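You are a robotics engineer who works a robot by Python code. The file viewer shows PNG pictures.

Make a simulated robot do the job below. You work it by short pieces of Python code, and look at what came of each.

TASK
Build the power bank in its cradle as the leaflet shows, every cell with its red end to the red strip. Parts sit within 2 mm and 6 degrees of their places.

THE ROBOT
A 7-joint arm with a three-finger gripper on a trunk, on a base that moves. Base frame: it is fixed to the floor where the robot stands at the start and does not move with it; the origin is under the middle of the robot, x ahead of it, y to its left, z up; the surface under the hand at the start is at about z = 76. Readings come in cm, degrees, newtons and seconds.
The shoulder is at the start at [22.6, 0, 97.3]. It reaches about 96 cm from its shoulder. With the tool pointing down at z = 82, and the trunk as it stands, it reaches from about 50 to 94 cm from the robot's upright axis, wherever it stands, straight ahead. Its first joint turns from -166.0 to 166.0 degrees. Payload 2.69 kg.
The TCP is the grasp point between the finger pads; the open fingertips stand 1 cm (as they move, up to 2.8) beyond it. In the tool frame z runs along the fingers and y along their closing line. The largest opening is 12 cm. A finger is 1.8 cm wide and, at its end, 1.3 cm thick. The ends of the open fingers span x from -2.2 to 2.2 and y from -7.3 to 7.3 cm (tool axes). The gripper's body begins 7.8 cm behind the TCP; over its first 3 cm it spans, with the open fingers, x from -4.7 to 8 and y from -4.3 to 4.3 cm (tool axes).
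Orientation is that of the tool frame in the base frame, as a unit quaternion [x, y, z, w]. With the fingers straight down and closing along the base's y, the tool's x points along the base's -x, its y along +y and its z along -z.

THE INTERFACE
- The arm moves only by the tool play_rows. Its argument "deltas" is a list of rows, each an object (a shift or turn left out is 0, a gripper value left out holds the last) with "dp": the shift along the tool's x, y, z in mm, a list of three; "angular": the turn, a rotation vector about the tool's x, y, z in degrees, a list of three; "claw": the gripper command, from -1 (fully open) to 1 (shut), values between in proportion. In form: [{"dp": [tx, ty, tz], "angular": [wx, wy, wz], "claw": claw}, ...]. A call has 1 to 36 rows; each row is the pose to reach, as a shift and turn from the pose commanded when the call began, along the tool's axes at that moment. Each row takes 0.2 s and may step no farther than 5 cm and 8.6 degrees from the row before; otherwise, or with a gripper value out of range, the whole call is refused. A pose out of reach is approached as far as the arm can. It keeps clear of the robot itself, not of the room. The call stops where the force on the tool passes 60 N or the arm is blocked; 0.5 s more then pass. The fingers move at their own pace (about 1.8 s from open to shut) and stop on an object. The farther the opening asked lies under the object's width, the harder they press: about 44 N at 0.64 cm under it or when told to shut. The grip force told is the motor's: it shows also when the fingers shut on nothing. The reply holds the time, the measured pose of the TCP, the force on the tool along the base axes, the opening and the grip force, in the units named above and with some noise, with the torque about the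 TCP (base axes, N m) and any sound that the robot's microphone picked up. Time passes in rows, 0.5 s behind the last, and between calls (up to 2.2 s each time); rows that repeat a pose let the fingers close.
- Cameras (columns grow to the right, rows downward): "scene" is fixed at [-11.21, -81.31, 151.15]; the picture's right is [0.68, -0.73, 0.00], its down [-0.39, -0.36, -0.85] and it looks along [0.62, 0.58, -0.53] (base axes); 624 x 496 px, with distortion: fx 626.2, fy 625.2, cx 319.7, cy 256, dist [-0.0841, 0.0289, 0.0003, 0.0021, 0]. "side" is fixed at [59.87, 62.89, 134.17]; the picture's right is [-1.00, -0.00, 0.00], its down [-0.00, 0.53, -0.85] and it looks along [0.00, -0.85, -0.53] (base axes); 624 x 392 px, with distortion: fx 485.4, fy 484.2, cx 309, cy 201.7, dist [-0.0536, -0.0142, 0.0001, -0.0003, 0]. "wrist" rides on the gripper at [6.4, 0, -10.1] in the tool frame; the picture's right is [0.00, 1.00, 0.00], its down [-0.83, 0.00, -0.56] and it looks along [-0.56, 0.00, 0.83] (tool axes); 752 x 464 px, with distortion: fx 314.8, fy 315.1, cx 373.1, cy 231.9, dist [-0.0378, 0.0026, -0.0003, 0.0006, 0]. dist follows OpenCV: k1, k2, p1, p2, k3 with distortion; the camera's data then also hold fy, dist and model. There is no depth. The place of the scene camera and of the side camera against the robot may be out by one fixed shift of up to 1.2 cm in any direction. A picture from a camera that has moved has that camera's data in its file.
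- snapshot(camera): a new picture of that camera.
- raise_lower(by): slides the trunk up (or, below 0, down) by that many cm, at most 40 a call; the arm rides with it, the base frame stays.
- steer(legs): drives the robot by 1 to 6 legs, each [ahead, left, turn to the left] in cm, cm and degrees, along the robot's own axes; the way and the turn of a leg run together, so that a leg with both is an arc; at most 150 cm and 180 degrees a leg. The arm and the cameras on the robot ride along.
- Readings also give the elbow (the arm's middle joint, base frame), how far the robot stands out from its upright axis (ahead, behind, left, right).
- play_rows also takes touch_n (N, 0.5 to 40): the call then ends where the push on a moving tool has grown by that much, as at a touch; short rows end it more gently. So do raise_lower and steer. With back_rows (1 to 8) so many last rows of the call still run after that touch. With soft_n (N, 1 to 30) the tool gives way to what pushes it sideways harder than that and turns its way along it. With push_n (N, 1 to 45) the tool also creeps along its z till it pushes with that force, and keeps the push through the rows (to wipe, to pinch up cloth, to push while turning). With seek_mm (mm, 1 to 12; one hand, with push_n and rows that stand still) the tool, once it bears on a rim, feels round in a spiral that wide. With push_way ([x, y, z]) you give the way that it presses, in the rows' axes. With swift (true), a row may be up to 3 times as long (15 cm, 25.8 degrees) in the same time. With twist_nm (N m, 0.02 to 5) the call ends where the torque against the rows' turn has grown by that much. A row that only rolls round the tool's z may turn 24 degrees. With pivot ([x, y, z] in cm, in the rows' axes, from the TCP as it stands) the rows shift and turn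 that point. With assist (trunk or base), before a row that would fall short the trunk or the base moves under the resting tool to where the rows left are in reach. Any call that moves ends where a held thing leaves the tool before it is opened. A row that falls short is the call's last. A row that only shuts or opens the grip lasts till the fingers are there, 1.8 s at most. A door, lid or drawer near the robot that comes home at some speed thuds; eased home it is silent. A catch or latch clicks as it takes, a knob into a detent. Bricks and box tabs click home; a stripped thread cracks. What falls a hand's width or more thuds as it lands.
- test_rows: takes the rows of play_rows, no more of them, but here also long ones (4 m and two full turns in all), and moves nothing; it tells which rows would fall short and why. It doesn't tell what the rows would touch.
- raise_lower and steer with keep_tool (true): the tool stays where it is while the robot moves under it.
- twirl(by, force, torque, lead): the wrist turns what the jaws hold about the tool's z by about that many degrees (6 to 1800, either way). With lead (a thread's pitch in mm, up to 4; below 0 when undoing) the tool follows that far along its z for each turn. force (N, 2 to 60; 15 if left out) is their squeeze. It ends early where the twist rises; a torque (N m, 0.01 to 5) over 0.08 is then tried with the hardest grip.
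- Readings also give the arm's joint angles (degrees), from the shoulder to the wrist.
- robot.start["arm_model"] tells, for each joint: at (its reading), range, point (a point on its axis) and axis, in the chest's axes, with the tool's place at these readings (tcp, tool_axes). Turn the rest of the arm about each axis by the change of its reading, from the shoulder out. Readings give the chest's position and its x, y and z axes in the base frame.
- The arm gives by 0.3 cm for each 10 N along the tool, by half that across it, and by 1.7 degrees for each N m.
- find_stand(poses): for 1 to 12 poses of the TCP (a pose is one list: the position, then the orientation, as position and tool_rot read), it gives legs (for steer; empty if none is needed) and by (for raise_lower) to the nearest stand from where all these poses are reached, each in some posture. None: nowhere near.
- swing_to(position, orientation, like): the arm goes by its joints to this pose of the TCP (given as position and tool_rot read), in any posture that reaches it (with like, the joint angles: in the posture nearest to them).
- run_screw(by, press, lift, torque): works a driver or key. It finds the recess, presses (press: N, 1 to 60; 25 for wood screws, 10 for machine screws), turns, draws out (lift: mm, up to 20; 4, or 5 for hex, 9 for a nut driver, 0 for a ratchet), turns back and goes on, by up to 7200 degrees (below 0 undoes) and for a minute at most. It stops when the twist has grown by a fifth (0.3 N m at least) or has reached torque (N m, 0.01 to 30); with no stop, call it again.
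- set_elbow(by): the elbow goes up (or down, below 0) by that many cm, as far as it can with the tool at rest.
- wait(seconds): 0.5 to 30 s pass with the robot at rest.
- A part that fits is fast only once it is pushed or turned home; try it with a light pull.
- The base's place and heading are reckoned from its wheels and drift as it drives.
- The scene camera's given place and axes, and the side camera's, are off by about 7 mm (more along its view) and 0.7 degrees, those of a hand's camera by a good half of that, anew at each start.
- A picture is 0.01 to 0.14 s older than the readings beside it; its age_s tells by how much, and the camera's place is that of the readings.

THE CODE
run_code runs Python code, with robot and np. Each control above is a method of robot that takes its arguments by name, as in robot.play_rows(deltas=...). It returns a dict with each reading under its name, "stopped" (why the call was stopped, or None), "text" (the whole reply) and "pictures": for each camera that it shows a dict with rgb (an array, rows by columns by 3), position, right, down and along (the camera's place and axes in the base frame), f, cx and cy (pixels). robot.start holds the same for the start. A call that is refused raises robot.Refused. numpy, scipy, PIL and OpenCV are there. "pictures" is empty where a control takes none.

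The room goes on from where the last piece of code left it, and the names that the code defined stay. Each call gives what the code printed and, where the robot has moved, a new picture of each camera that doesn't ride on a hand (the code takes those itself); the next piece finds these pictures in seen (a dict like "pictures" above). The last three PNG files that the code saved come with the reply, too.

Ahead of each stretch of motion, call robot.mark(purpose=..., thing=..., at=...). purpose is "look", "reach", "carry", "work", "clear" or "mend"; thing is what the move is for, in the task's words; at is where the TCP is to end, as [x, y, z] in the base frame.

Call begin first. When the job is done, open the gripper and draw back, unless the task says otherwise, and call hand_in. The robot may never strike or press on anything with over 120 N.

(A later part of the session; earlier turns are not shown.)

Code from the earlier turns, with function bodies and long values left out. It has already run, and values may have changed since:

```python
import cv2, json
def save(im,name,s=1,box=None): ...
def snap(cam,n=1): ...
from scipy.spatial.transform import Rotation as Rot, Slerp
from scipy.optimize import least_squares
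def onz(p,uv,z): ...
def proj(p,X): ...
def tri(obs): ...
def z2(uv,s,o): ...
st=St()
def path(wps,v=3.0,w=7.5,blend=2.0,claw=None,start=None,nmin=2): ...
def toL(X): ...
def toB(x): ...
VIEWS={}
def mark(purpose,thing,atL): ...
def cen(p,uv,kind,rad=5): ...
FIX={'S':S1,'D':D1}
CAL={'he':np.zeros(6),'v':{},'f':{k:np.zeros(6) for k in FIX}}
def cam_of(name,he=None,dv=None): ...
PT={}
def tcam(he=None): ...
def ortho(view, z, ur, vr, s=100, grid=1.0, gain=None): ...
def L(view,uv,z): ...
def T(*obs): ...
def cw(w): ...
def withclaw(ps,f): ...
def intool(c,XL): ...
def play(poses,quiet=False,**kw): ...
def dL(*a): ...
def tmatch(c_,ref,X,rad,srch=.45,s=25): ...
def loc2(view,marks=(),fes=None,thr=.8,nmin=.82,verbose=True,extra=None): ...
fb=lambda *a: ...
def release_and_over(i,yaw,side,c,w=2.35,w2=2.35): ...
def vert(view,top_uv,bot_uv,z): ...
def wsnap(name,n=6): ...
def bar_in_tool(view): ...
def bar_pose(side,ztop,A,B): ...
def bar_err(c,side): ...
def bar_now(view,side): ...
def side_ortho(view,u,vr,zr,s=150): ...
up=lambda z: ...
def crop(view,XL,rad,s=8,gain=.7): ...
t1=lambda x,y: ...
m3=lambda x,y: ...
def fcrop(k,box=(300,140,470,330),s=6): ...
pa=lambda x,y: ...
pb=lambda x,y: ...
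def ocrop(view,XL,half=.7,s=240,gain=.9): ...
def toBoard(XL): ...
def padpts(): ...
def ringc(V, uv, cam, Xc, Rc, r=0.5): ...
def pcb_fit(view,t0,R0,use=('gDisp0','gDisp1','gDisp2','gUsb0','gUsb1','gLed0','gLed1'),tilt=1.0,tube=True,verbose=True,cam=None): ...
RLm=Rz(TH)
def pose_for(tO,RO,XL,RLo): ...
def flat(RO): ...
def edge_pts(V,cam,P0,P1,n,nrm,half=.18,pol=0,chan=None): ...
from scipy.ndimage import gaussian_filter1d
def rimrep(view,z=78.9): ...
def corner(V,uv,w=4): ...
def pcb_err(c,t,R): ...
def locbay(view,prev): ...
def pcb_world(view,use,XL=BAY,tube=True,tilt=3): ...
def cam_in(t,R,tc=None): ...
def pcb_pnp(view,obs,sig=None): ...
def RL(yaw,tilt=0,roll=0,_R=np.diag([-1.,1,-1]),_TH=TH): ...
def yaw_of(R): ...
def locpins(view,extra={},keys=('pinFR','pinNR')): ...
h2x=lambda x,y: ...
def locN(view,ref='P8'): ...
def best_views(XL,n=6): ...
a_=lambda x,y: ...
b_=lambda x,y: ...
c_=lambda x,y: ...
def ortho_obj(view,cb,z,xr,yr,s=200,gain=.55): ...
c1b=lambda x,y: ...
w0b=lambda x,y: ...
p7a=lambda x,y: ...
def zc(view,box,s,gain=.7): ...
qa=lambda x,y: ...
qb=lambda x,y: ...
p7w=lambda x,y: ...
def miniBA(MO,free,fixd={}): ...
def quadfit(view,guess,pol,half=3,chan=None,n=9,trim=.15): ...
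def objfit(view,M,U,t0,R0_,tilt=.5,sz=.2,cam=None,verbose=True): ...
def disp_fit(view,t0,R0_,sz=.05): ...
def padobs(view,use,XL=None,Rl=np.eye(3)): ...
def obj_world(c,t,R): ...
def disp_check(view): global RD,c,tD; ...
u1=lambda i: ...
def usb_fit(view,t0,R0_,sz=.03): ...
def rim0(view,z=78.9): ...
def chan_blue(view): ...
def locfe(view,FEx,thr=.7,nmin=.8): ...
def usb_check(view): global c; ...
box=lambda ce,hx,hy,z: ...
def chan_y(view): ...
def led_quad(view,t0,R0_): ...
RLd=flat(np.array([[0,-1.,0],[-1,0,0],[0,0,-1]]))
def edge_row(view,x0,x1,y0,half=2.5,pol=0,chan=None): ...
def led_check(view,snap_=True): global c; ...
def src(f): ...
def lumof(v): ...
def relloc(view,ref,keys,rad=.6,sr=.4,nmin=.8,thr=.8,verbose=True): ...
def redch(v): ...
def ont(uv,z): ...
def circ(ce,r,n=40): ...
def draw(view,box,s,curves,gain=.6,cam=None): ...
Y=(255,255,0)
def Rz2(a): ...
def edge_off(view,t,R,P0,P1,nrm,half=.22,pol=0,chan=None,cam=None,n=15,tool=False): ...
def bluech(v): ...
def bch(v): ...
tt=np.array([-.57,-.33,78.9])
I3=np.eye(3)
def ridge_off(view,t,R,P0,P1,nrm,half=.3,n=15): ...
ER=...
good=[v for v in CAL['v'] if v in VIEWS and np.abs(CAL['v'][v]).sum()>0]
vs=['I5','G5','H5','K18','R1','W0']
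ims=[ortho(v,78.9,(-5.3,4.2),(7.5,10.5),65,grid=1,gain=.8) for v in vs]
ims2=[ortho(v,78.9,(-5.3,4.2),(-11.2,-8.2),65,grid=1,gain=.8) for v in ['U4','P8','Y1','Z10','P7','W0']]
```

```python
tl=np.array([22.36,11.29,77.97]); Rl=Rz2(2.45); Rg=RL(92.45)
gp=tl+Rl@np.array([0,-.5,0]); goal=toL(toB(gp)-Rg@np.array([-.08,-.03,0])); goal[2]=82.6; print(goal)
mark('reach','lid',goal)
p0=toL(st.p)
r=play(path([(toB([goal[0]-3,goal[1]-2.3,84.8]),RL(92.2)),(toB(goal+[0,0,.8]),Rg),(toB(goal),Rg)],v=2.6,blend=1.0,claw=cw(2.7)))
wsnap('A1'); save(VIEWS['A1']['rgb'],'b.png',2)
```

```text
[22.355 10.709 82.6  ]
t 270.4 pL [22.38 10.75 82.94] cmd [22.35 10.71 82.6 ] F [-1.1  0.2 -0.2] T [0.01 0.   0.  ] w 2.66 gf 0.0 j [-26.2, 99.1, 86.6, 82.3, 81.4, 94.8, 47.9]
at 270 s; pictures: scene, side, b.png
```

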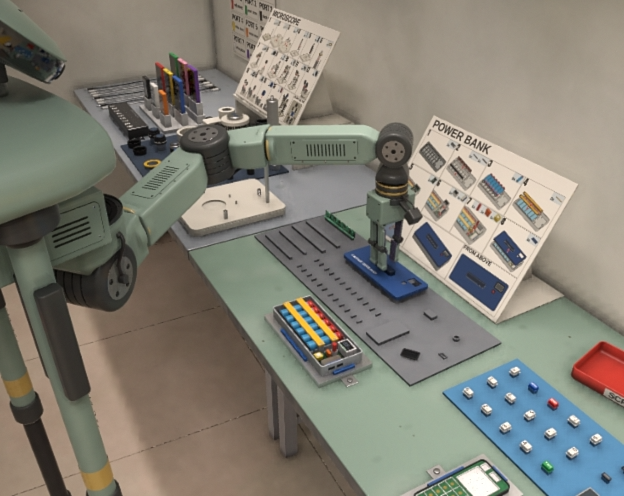

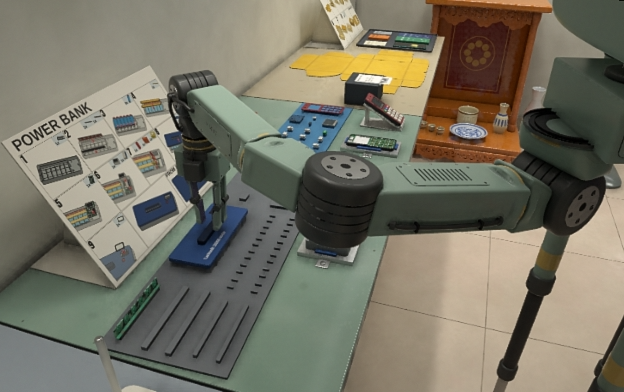

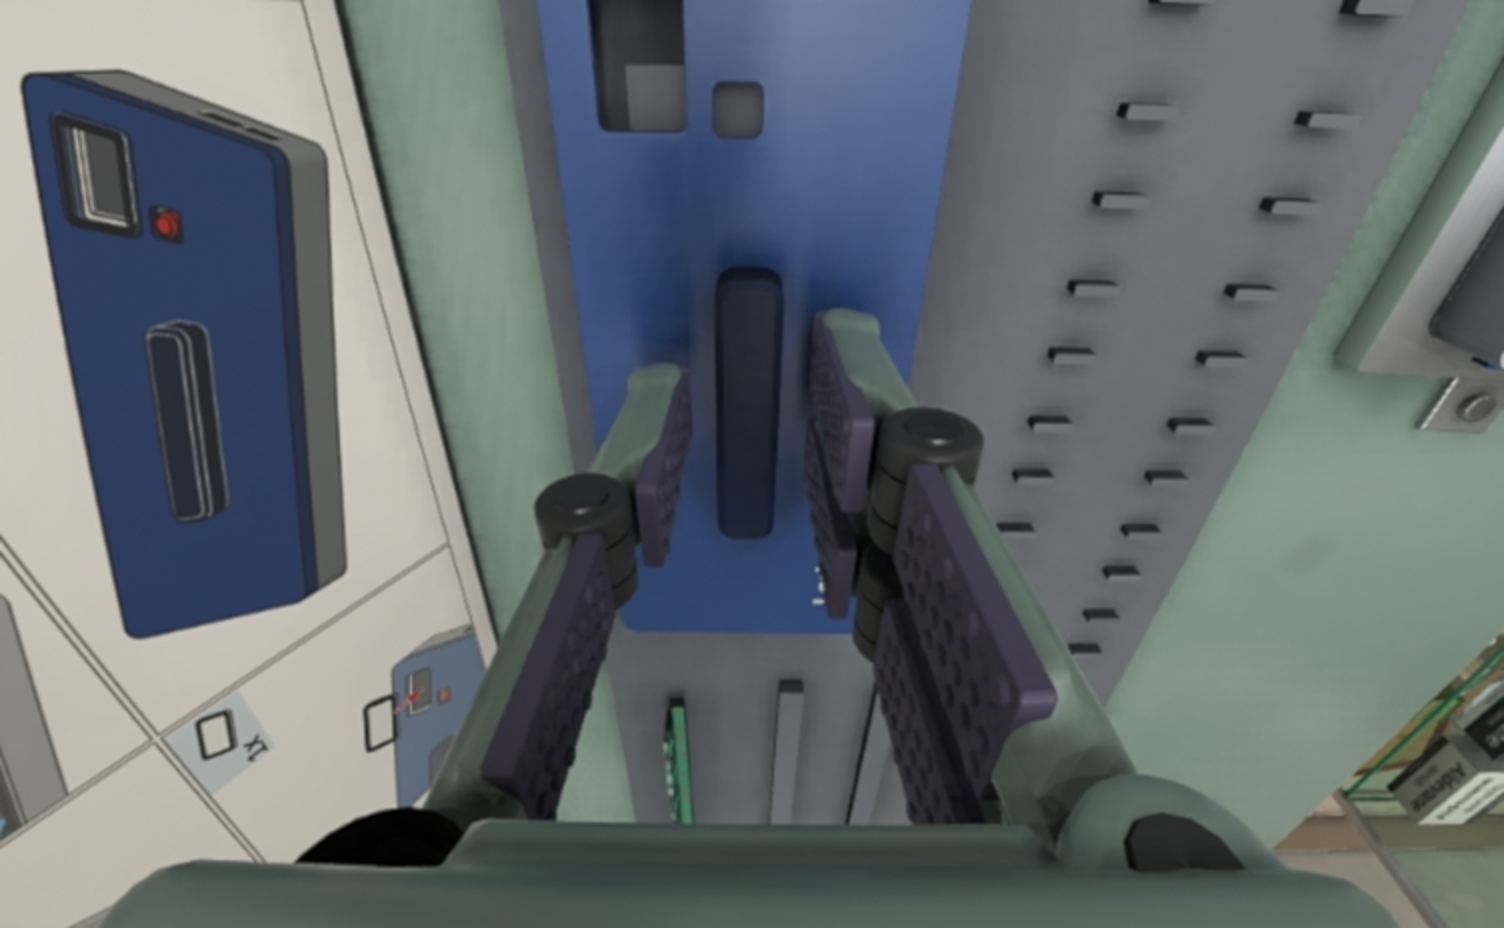

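```python
LE={'f1':((4.18,-8,0),(4.18,-6,0),(1,0,0),'b',-1),'f2':((4.18,-5,0),(4.18,-3,0),(1,0,0),'b',-1),'f3':((4.18,-2.5,0),(4.18,-.5,0),(1,0,0),'b',-1),
'n1':((-4.18,-8,0),(-4.18,-6,0),(-1,0,0),'b',-1),'n2':((-4.18,-5,0),(-4.18,-3,0),(-1,0,0),'b',-1),'n3':((-4.18,-2.8,0),(-4.18,-1.5,0),(-1,0,0),'b',-1),
'e1':((.8,9.66,0),(3,9.66,0),(0,1,0),'b',-1),'e2':((-2.4,9.66,0),(0,9.66,0),(0,1,0),'b',-1),
'wF':((3.2,-7.8,0),(3.2,-6.2,0),(1,0,0),'B',1),'wN':((1.39,-7.9,0),(1.39,-7.2,0),(-1,0,0),'B',1),'wL':((1.7,-5.82,0),(2.9,-5.82,0),(0,1,0),'b',1),
'hF':((.815,-6.5,0),(.815,-6.0,0),(1,0,0),'b',1),'hN':((-.195,-6.5,0),(-.195,-6.0,0),(-1,0,0),'b',1),'hR':((.05,-6.74,0),(.55,-6.74,0),(0,-1,0),'b',1),'hL':((.05,-5.73,0),(.55,-5.73,0),(0,1,0),'b',1)}
def lidfit(view,t0,R0_,keys=None,tilt=.4,sz=.15,chans=None,its=3,E=None,verbose=True):
    E=E or LE; tc=tcam(); t,R=t0.copy(),R0_.copy(); ch={'b':bluech(view),'l':lumof(view),'B':bch(view)}
    for it in range(its):
        obs=[]
        for k in keys or E:
            a,b,nr,cn,pol=E[k]; a,b,nr=map(np.array,(a,b,nr)); o,g_=edge_off(view,t,R,a,b,nr,half=.35 if it==0 else .2,pol=pol,chan=ch[cn],tool=True)
            m=(a+b)/2; uv=proj(tc,t+R@(m+o*nr)); dn=proj(tc,t+R@b)-proj(tc,t+R@a); dn=np.array([dn[1],-dn[0]])/np.linalg.norm(dn); obs.append((k,m,uv,dn))
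        pose=lambda p:(t0+p[:3],Rot.from_rotvec(p[3:],degrees=True).as_matrix()@R0_)
        res=lambda p:np.array([(proj(tc,pose(p)[0]+pose(p)[1]@m)-uv)@dn for k,m,uv,dn in obs])
        p=least_squares(lambda p:np.r_[res(p)/.3,p[3:5]/tilt,p[2]/sz],np.zeros(6),loss='soft_l1',f_scale=1.5).x; t,R=pose(p)
    if verbose: print(view,'t',t.round(3),'rot vs RLd',Rot.from_matrix(R@RLd.T).as_rotvec(degrees=True).round(2),{k:round(float(e),1) for (k,*_),e in zip(obs,res(p))})
    return t,R
CAL['v']['A1']=np.zeros(6); c=cam_of('A1'); t0=intool(c,tl); print(t0.round(3))
tLid,RLid=lidfit('A1',t0,RLd.astype(float))
def liddraw(view,t,R,box=(250,0,510,330),s=4):
    rect=lambda u0,u1,v0,v1:t+np.array([[u0,v0,0],[u1,v0,0],[u1,v1,0],[u0,v1,0],[u0,v0,0]])@R.T
    dens=lambda P:np.vstack([np.linspace(P[i],P[i+1],12) for i in range(len(P)-1)])
    return draw(view,box,s,[(dens(rect(-4.18,4.18,-9.66,9.66)),'t',Y),(dens(rect(1.39,3.2,-8.63,-5.82)),'t',Y),(dens(rect(-.195,.815,-6.74,-5.73)),'t',Y)],gain=.6)
save(liddraw('A1',tLid,RLid),'a.png')
print('handle edges',[ (ont((x,y),tLid[2]-.8)).round(2) for x,y in[(357.5,150),(391,150),(358.5,255),(386.5,255)]])
```

```text
[-0.701 -0.1    4.775]
A1 t [-0.492 -0.064  4.751] rot vs RLd [0.53 0.35 0.29] {'f1': 0.1, 'f2': 0.0, 'f3': 0.0, 'n1': 0.1, 'n2': 0.0, 'n3': 0.0, 'e1': -0.1, 'e2': 0.1, 'wF': 0.2, 'wN': -0.4, 'wL': -0.1, 'hF': 0.2, 'hN': -0.3, 'hR': 0.1, 'hL': -0.1}
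handle edges [array([ 1.94, -0.82,  3.95]), array([1.96, 0.71, 3.95]), array([-4.12, -0.87,  3.95]), array([-4.1 ,  0.7 ,  3.95])]
at 270 s; pictures: a.png
```

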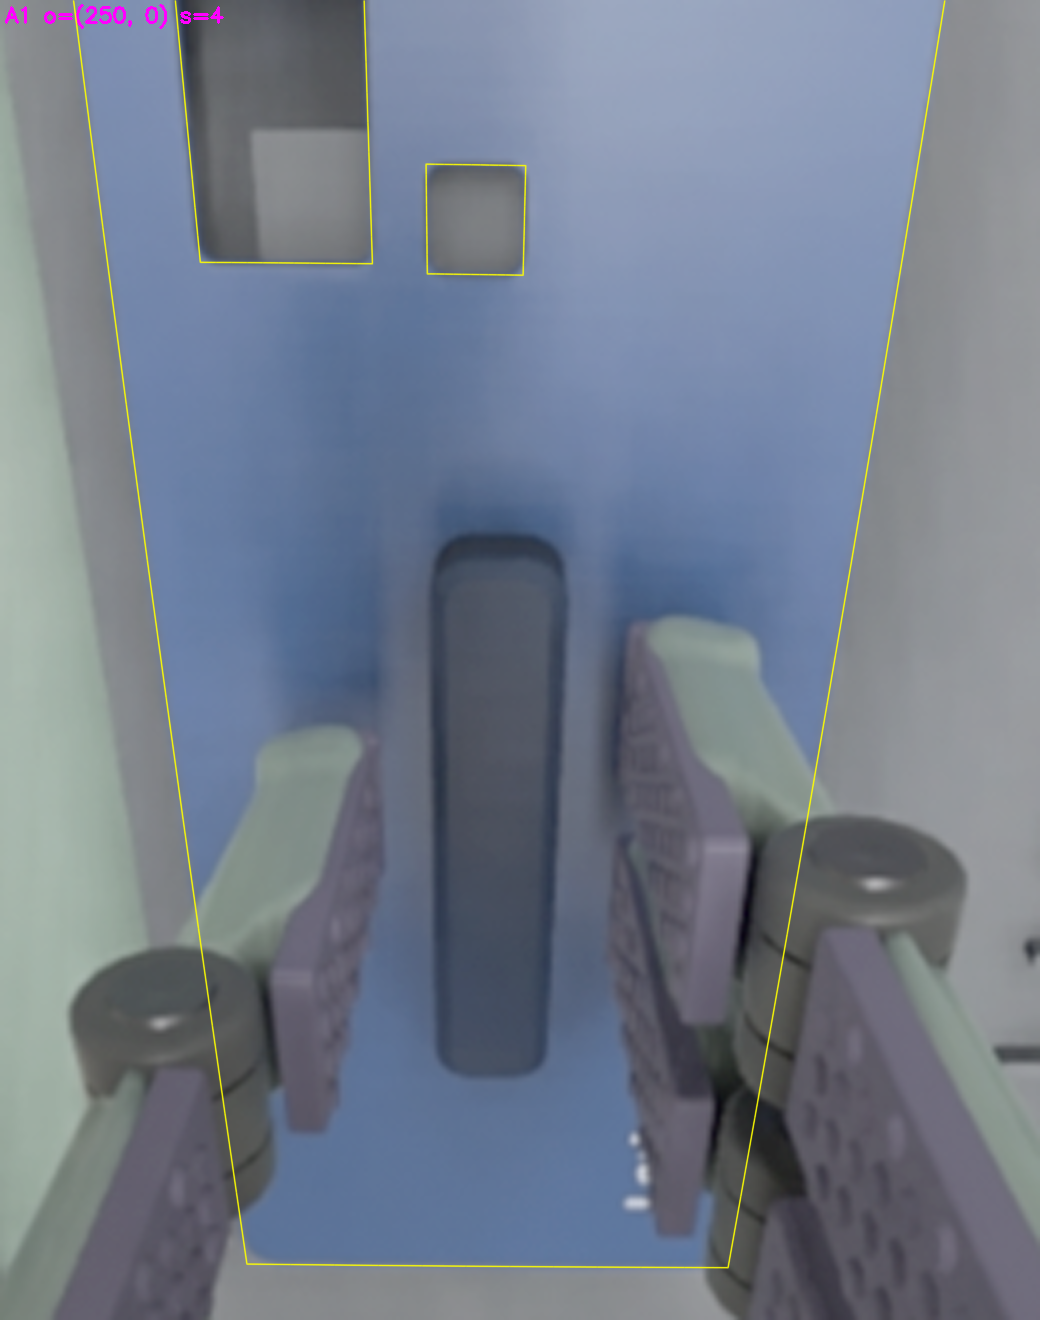

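```python
tgt=st.p+c['tR']@(np.array([0,tLid[1],tLid[2]])-np.array([0,-.03,3.13])); Rg=st.R@Rot.from_rotvec([0,0,.25],degrees=True).as_matrix()
mark('reach','lid',toL(tgt))
r=play(withclaw(path([(tgt,Rg)],v=.6),lambda i,p:cw(2.2)),touch_n=3)
if not r['stopped']:
    r=play([(st.p,Rg,cw(1.7)),(st.p,Rg,cw(1.05)),(st.p,Rg,cw(1.05)),(st.p,Rg,cw(1.05))])
wsnap('A2'); tL2,RL2=lidfit('A2',tLid-[0,0,1.62],RLid,keys=[k for k in LE if k not in('f1','n1','wN','wF','e2')])
save(VIEWS['A2']['rgb'],'b.png',2); save(liddraw('A2',tL2,RL2),'a.png')
```

```text
t 271.7 pL [22.29 10.69 81.22] cmd [22.38 10.71 80.98] F [ 0.5  0.3 -0.6] T [ 0.01 -0.01 -0.01] w 2.21 gf 0.2 j [-26.4, 98.0, 87.7, 83.0, 82.4, 93.5, 48.0]
t 273.3 pL [22.29 10.69 81.22] cmd [22.38 10.71 80.98] F [-1.3  0.4  0.8] T [ 0.    0.02 -0.03] w 1.6 gf 32.0 j [-26.4, 97.9, 87.7, 83.0, 82.5, 93.5, 48.0]
   > mean force: [-0.23, 0.15, 0.14]
A2 t [-0.551 -0.021  3.101] rot vs RLd [ 0.56  0.42 -0.  ] {'f2': -0.0, 'f3': -0.0, 'n2': 0.0, 'n3': 0.0, 'e1': -0.0, 'wL': -0.0, 'hF': 0.3, 'hN': -0.3, 'hR': 0.1, 'hL': -0.1}
at 273 s; pictures: scene, side, b.png, a.png
```

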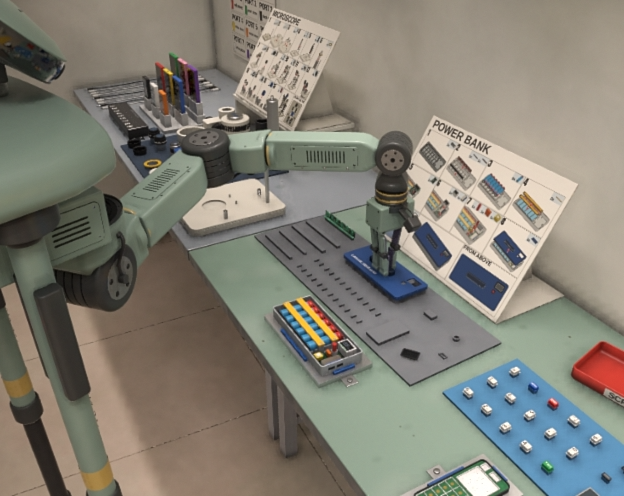

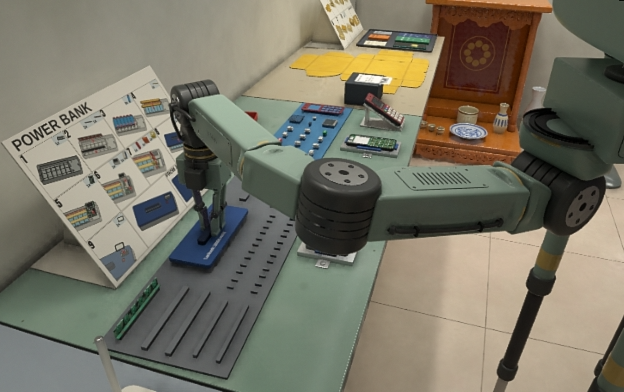

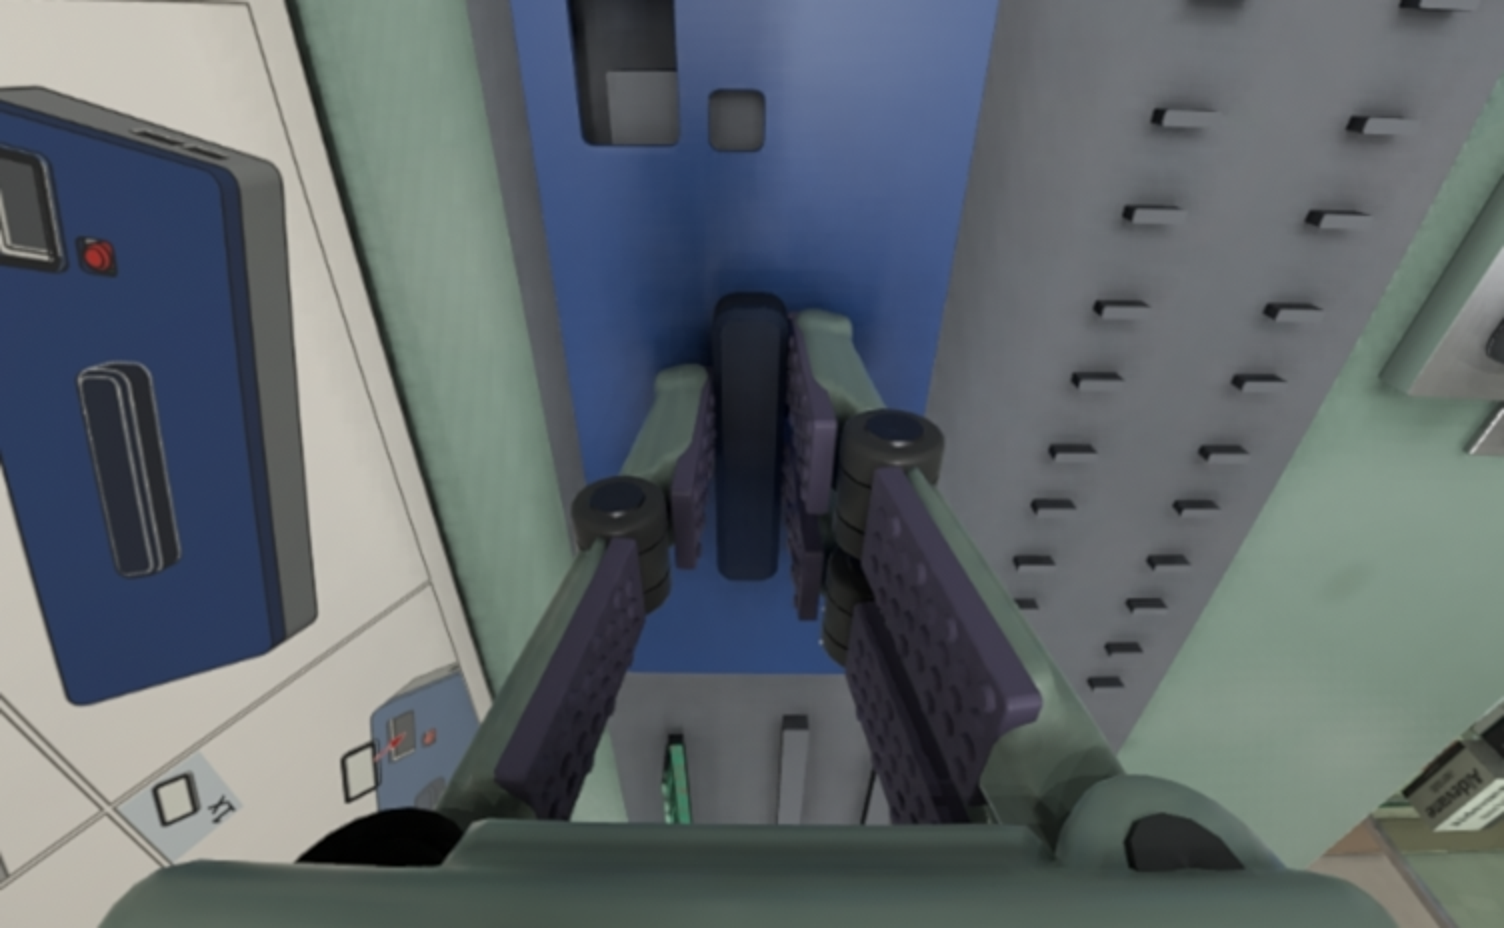

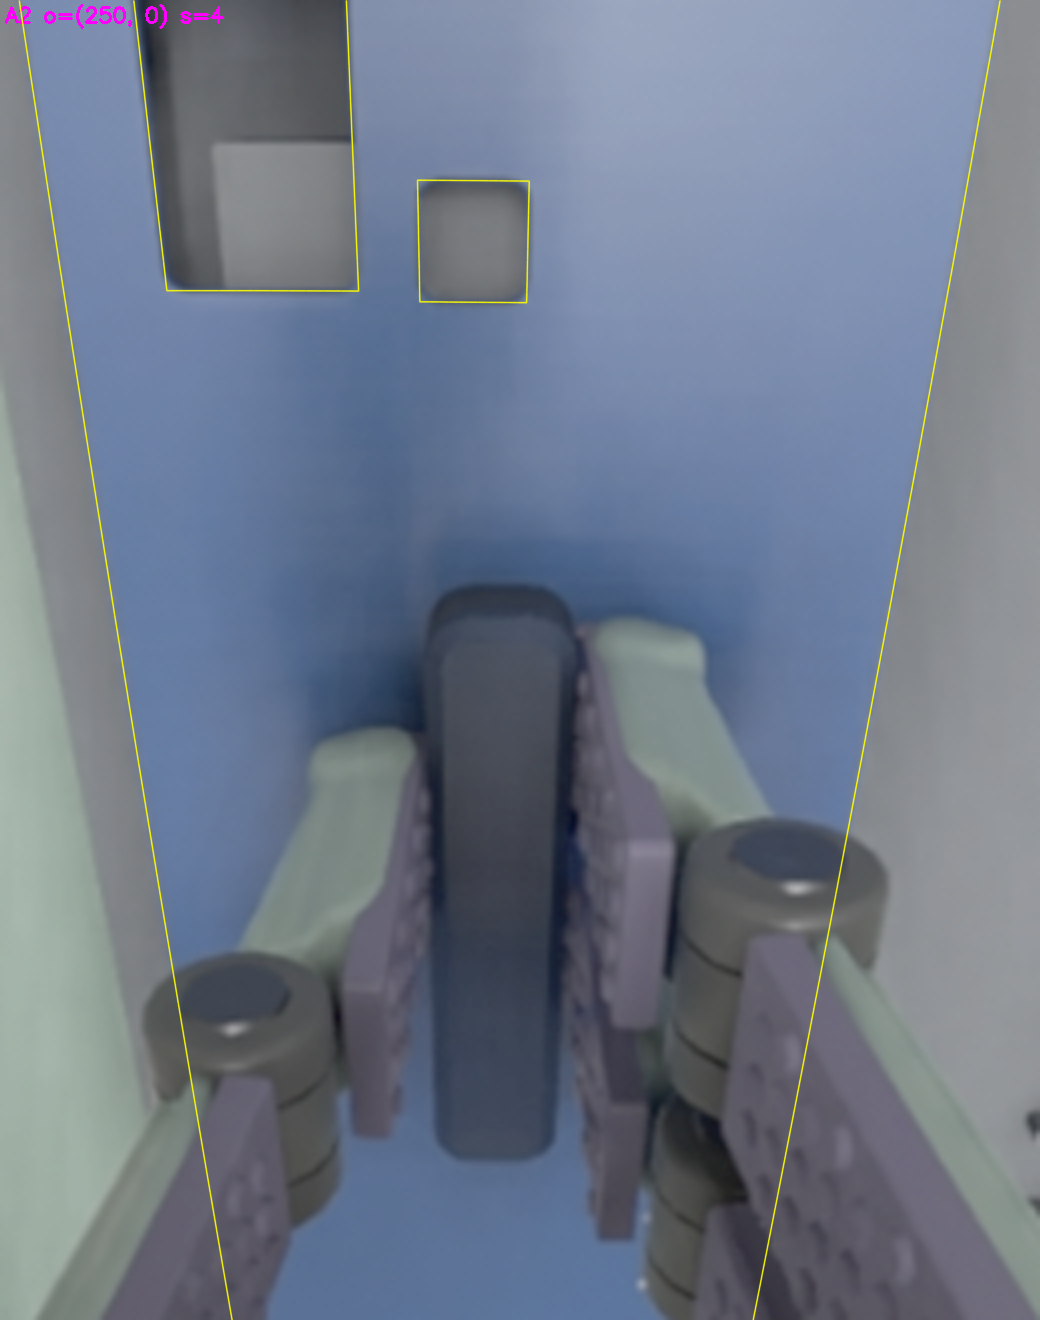

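```python
p0=toL(st.p); TRAY=np.array([-.57,-.38,78.85])
goal=np.array([TRAY[0]-.02+.03,TRAY[1]-.55+.05,84.4])
mark('carry','lid',goal)
ps=path([(toB(p0+[0,0,2.0]),st.R),(toB([p0[0]-2.5,p0[1]-1.2,85.0]),RL(92)),(toB([goal[0]+2.2,goal[1]+1.1,85.7]),RL(90.2)),(toB(goal+[0,0,.7]),RL(90)),(toB(goal),RL(90))],v=2.0,blend=1.0)
r=play(ps)
wsnap('A3'); save(VIEWS['A3']['rgb'],'b.png',2)
```

```text
t 277.1 pL [-0.59 -0.8  84.63] cmd [-0.56 -0.88 84.4 ] F [ 0.5  1.  -1.3] T [-0.03  0.    0.02] w 1.6 gf 31.3 j [-33.5, 102.9, 77.6, 127.6, 72.0, 91.6, 11.1]
at 277 s; pictures: scene, side, b.png
```

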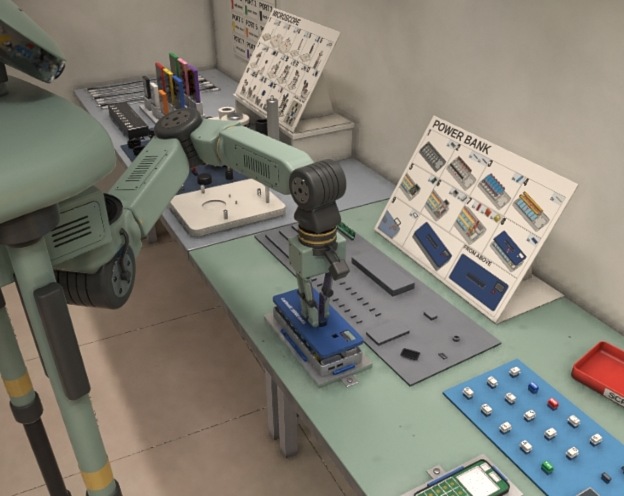

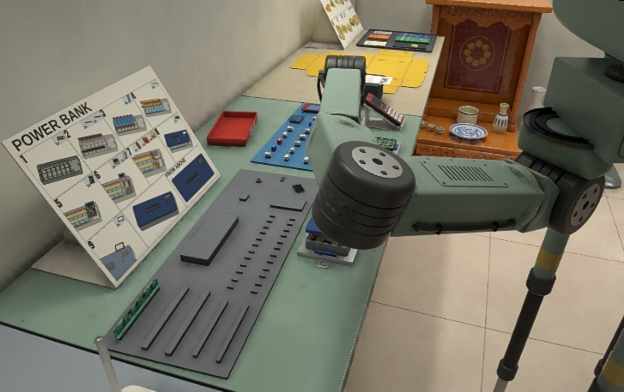

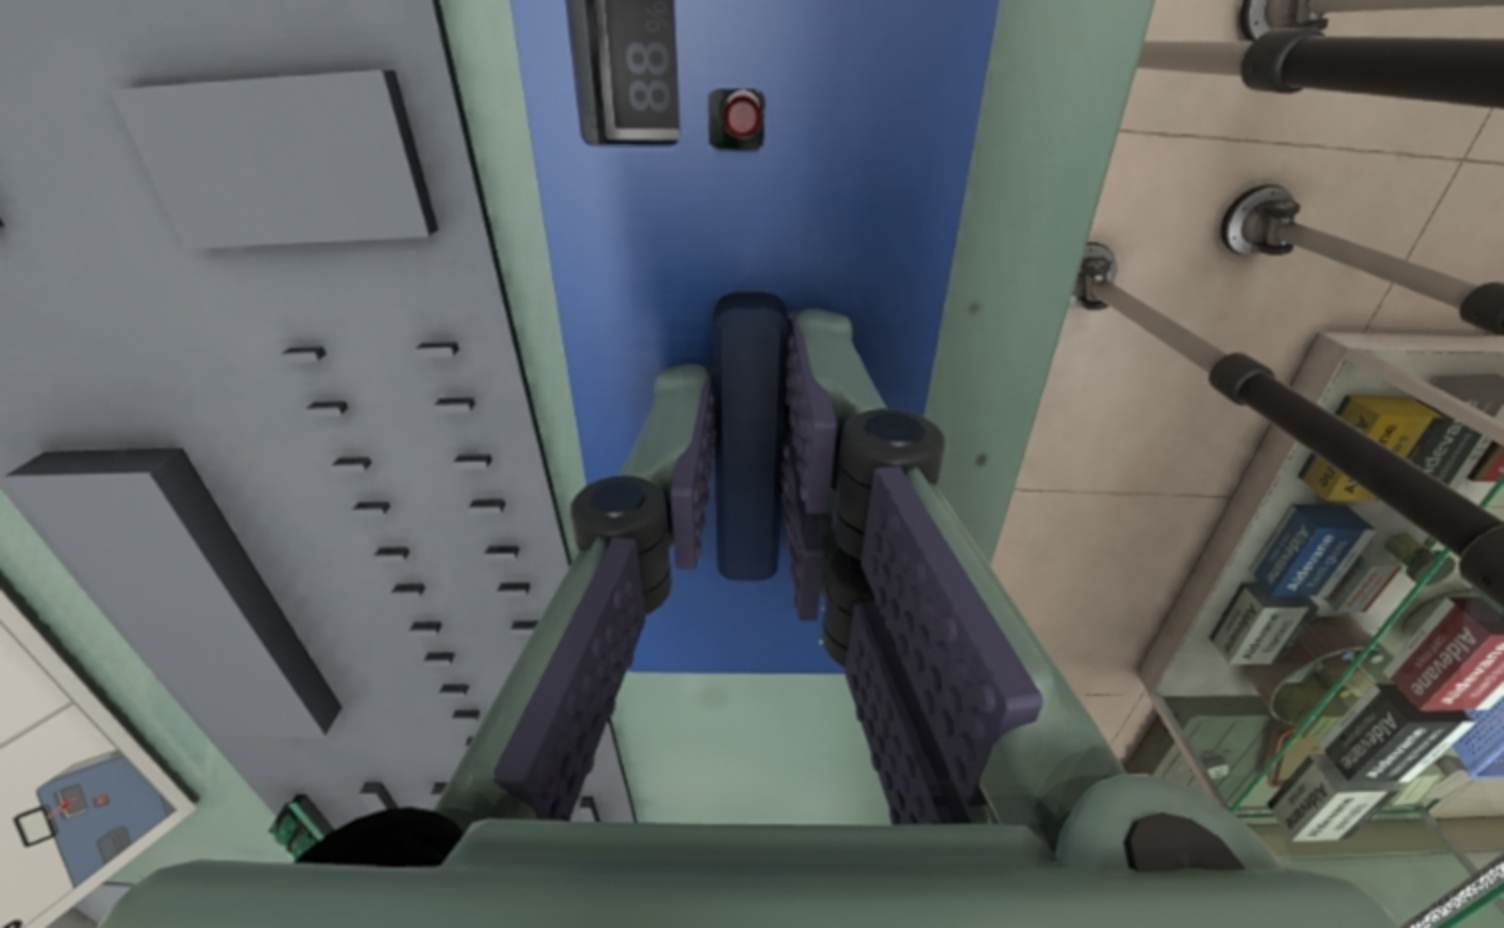

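```python
CAL['v']['A3']=np.zeros(6); c=cam_of('A3')
# tie points: picked in A3, carried to located views by template matching, then triangulated there
picks={'s1':(440,348,76.45),'s2':(306,353,76.45),'s3':(475,461,76.45),'s4':(354,463,76.45),'s5':(504,551,76.45),'s6':(394,553,76.45),'s7':(427,627,76.45),'pR':(430,233,76.9),'pR2':(386,74,76.9),'sp':(981,459,75.66),'sp2':(974,308,75.62)}
refs=['Z10','Z4','Y8','Y4','K18','J4','K3']
TIE={}
for k,(x,y,z) in picks.items():
    X0=onz(c,h2x(x,y),z); obs=[]
    for rf in refs:
        try: uv,s_=tmatch(cam_of(rf),c,X0,.9,.4)
        except Exception: uv=None
        if uv is not None and s_>.88: obs.append((rf,uv))
    if len(obs)>=2:
        X,e=tri([(cam_of(v),uv) for v,uv in obs]); print(k,[v for v,_ in obs],toL(X).round(2),np.abs(e).max().round(2),'d',(toL(X)-toL(X0)).round(2)); TIE[k]=(X0,obs)
    else: print(k,'few',[v for v,_ in obs]); TIE[k]=(X0,obs)
```

```text
s1 ['Z10', 'Z4', 'Y8', 'Y4', 'K18', 'J4', 'K3'] [ 9.15  0.14 76.37] 0.2 d [-0.13  0.02 -0.08]
s2 ['Z10', 'Z4', 'Y8', 'Y4', 'K18', 'J4', 'K3'] [13.58  0.35 76.33] 0.4 d [-0.11  0.04 -0.12]
s3 ['Z4', 'Y8', 'Y4', 'K18', 'J4', 'K3'] [ 9.01  4.41 76.32] 0.2 d [-0.1   0.05 -0.13]
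s4 ['Z10', 'Z4', 'Y8', 'Y4', 'K18', 'J4', 'K3'] [13.42  4.56 76.29] 0.3 d [-0.09  0.05 -0.16]
s5 ['Y4', 'K18', 'J4', 'K3'] [ 8.87  8.6  76.29] 0.2 d [-0.07  0.08 -0.16]
s6 ['Z10', 'Z4', 'Y8', 'Y4', 'K18', 'J4', 'K3'] [13.28  8.82 76.26] 0.3 d [-0.07  0.09 -0.19]
s7 ['Z4', 'Y8', 'Y4', 'K18', 'J4', 'K3'] [13.17 13.06 76.23] 0.4 d [-0.03  0.14 -0.22]
pR ['Z10', 'Z4', 'Y8', 'Y4'] [ 8.44 -3.46 76.56] 0.1 d [-0.02  0.04 -0.34]
pR2 ['Z10', 'Z4', 'Y8', 'Y4'] [ 8.52 -7.25 76.65] 0.2 d [-0.09  0.07 -0.25]
sp few ['J4']
sp2 ['Z4', 'K18', 'J4', 'K3'] [-7.61 -1.06 75.47] 0.6 d [-0.15  0.03 -0.15]
at 277 s; pictures: none, as the robot has not moved
```

```python
for k,(X0,obs) in TIE.items():
    if len(obs)>=2: PT['a_'+k]=tri([(cam_of(v),uv) for v,uv in obs])[0]
ex={'a_'+k:h2x(x,y) for k,(x,y,z) in picks.items() if 'a_'+k in PT and k not in('sp2','pR','pR2')}
V=VIEWS['A3']; ex['spot']=cen(V,h2x(981,459),'dark',5); ex['spot2']=cen(V,h2x(974,308),'dark',5)
# display's white frame: far-left and near-left outer corners, from the open views
save(np.hstack([zc('A3',(280,0,395,90),7,.45),zc('Z10',(312,110,372,200),7,.9)]),'a.png')
c=loc2('A3',[],['spot'],extra=ex,thr=.8)
for k in ex: print(k,(proj(c,PT[k])-ex[k]).round(1),end=' ')
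print()
tL3,RL3=lidfit('A3',tL2,RL2,keys=[k for k in LE if k not in('f1','n1','wN','wF','e2','wL')])
X,Rw=obj_world(c,tL3,RL3); print('lid',X.round(3),Rot.from_matrix(Rw).as_rotvec(degrees=True).round(2),'hole',(X+Rw@[.31,-6.235,0]).round(3))
```

```text
loc A3 spot a_s1 a_s2 a_s3 a_s4 a_s5 a_s6 a_s7 spot2 | d [-0.09  0.06 -0.1 ] max 0.3 rel [ 0.021 -2.911 84.527] err [ 0.01 -0.08  0.13] rot [-0.2   0.1   0.17]
a_s1 [0.1 0.1] a_s2 [0.1 0. ] a_s3 [0.  0.1] a_s4 [ 0.1 -0.1] a_s5 [-0.2  0.1] a_s6 [ 0.1 -0.1] a_s7 [-0.1 -0.1] spot [-0.   0.3] spot2 [-0.  -0.3] 
A3 t [-0.55  -0.017  3.114] rot vs RLd [ 0.49  0.35 -0.18] {'f2': -0.1, 'f3': 0.1, 'n2': -0.1, 'n3': 0.0, 'e1': -0.0, 'hF': -0.2, 'hN': 0.3, 'hR': 0.0, 'hL': -0.0}
lid [-0.54  -0.421 81.411] [-0.55 -0.38  0.34] hole [-0.193 -6.654 81.474]
at 277 s; pictures: a.png
```

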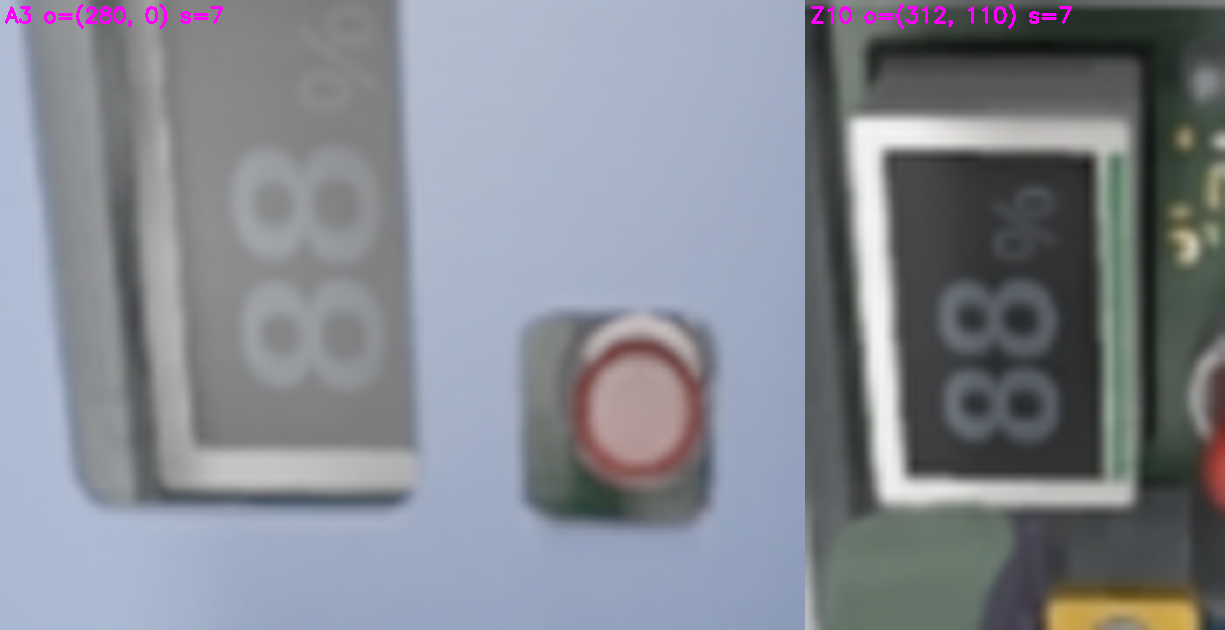

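```python
oa=(280,0)
bA=z2((639,411),7,oa); dA=z2((196,447),7,oa)
bZ=z2((679,446),12,(320,140)); dZ=z2((905-805,478),7,(312,110))
print('button',L('A3',bA,79.6).round(3),L('Z10',bZ,79.6).round(3),T(('A3',bA),('Z10',bZ)))
print('disp inner FL',L('A3',dA,79.27).round(3),L('Z10',dZ,79.27).round(3),T(('A3',dA),('Z10',dZ)))
# yaw of the display's long edge in both views
for v,a,b in[('A3',z2((163,30),7,oa),z2((195,430),7,oa)),('Z10',z2((882-805,160),7,(312,110)),z2((905-805,470),7,(312,110)))]:
    A_,B_=L(v,a,79.27),L(v,b,79.27); print(v,A_.round(2),B_.round(2))
sn=robot.snapshot(camera='scene')
cs=cam_of('scene') if 'scene' in FIX else None
print(list(FIX.keys()))
im=seen['scene']['rgb']; save(cv2.resize(im[280:395,255:385],None,fx=9,fy=9,interpolation=cv2.INTER_CUBIC),'a.png')
```

```text
button [-0.301 -6.569 79.6  ] [-0.295 -6.594 79.6  ] (array([-0.3 , -6.56, 79.53]), np.float64(0.1))
disp inner FL [ 2.459 -6.321 79.27 ] [ 2.452 -6.345 79.27 ] (array([ 2.47, -6.32, 79.21]), np.float64(0.1))
A3 [ 2.45 -8.48 79.27] [ 2.46 -6.42 79.27]
Z10 [ 2.44 -8.82 79.27] [ 2.45 -6.41 79.27]
['S', 'D']
at 277 s; pictures: a.png
```

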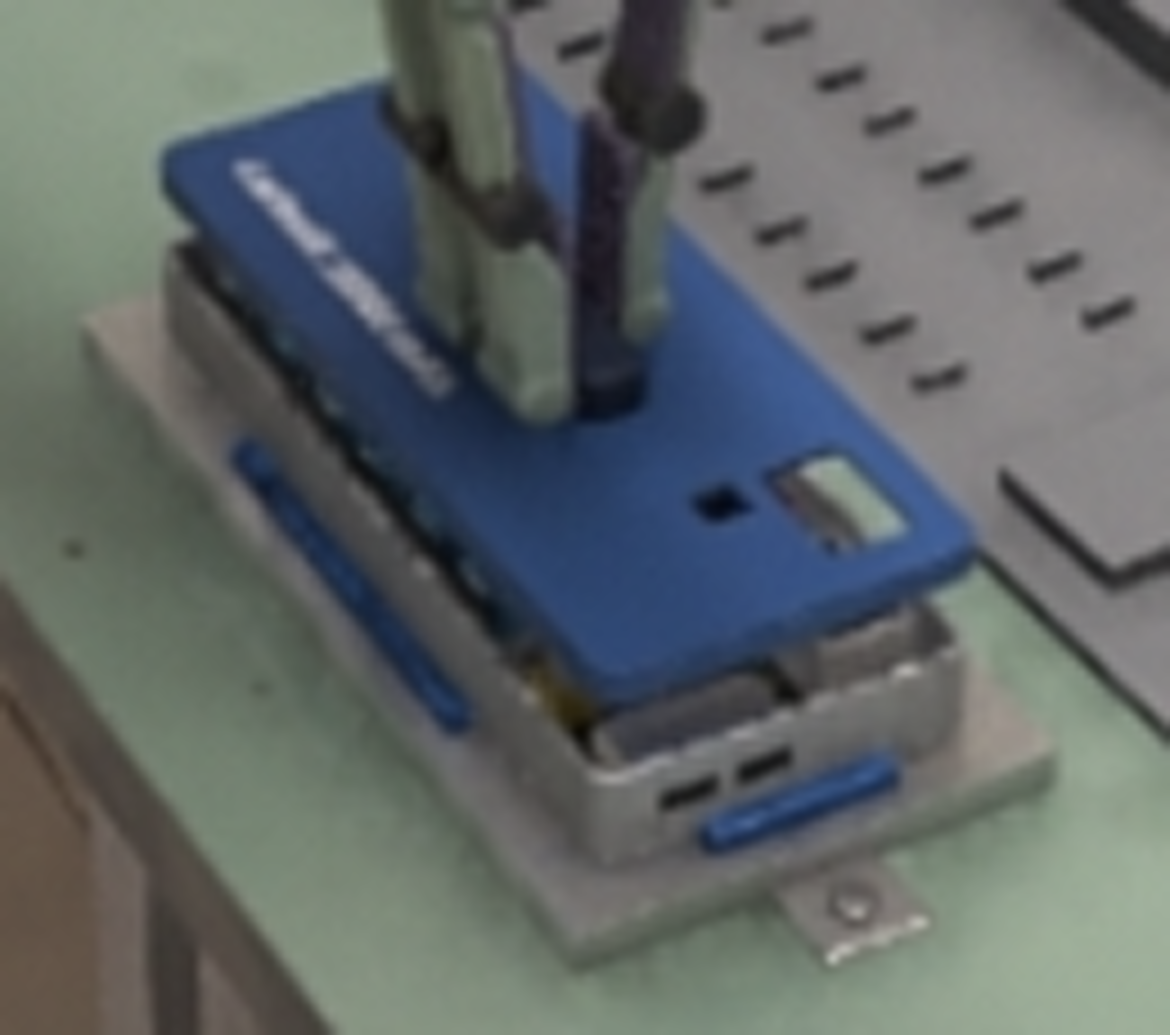

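```python
def correct(c,tO,RO,Xgoal,dR=(0,0,0)):
    """new commanded pose that takes the held thing from where it is seen to Xgoal, turned by dR (deg, local axes) about itself"""
    Xn,_=obj_world(c,tO,RO); D=RLm@Rot.from_rotvec(dR,degrees=True).as_matrix()@RLm.T
    Rn=D@st.R; pn=st.p+(toB(Xgoal)-toB(Xn))+st.R@tO-Rn@tO; return pn,Rn
pn,Rn=correct(c,tL3,RL3,[-.57,-.365,80.25],(.35,.2,-.33))
mark('carry','lid',toL(pn))
r=play(path([(pn+dL(0,0,.5),Rn),(pn,Rn)],v=.4,blend=.2),touch_n=3)
def lidview(name,ref='A3'):
    global c,tLn,RLn
    wsnap(name); c=relloc(name,ref,['a_s1','a_s2','a_s3','a_s4','a_s5','a_s6','a_s7','spot','spot2'],rad=.8)
    tLn,RLn=lidfit(name,tL3,RL3,keys=[k for k in LE if k not in('f1','n1','wN','wF','e2','wL')])
    X,Rw=obj_world(c,tLn,RLn); print('lid',X.round(3),Rot.from_matrix(Rw).as_rotvec(degrees=True).round(2),'hole',(X+Rw@[.31,-6.235,0]).round(3))
    save(zc(name,(280,0,400,95),9,.5),'a.png')
    im=snap('scene',4)['rgb']; save(cv2.resize(im[280:395,255:385].astype(np.uint8),None,fx=9,fy=9,interpolation=cv2.INTER_CUBIC),'b.png')
lidview('A4')
```

```text
t 278.5 pL [-0.61 -0.71 83.47] cmd [-0.58 -0.84 83.24] F [-0.1 -0.8 -1.2] T [-0.02 -0.01  0.04] w 1.6 gf 31.7 j [-33.2, 102.5, 79.2, 128.2, 73.4, 91.2, 11.2]
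loc A4 spot a_s1 a_s2 a_s3 a_s4 a_s5 a_s6 a_s7 spot2 | d [-0.18  0.15 -0.  ] max 0.2 rel [-0.09  -2.798 83.404] err [-0.08 -0.    0.17] rot [ 0.15 -0.02 -0.06]
A4 t [-0.557 -0.018  3.135] rot vs RLd [0.58 0.25 0.11] {'f2': 0.2, 'f3': -0.1, 'n2': 0.1, 'n3': -0.1, 'e1': -0.0, 'hF': -0.5, 'hN': 0.3, 'hR': -0.1, 'hL': 0.2}
lid [-0.648 -0.264 80.274] [ 0.25 -0.41 -0.5 ] hole [-0.393 -6.501 80.248]
at 279 s; pictures: scene, side, a.png, b.png
```

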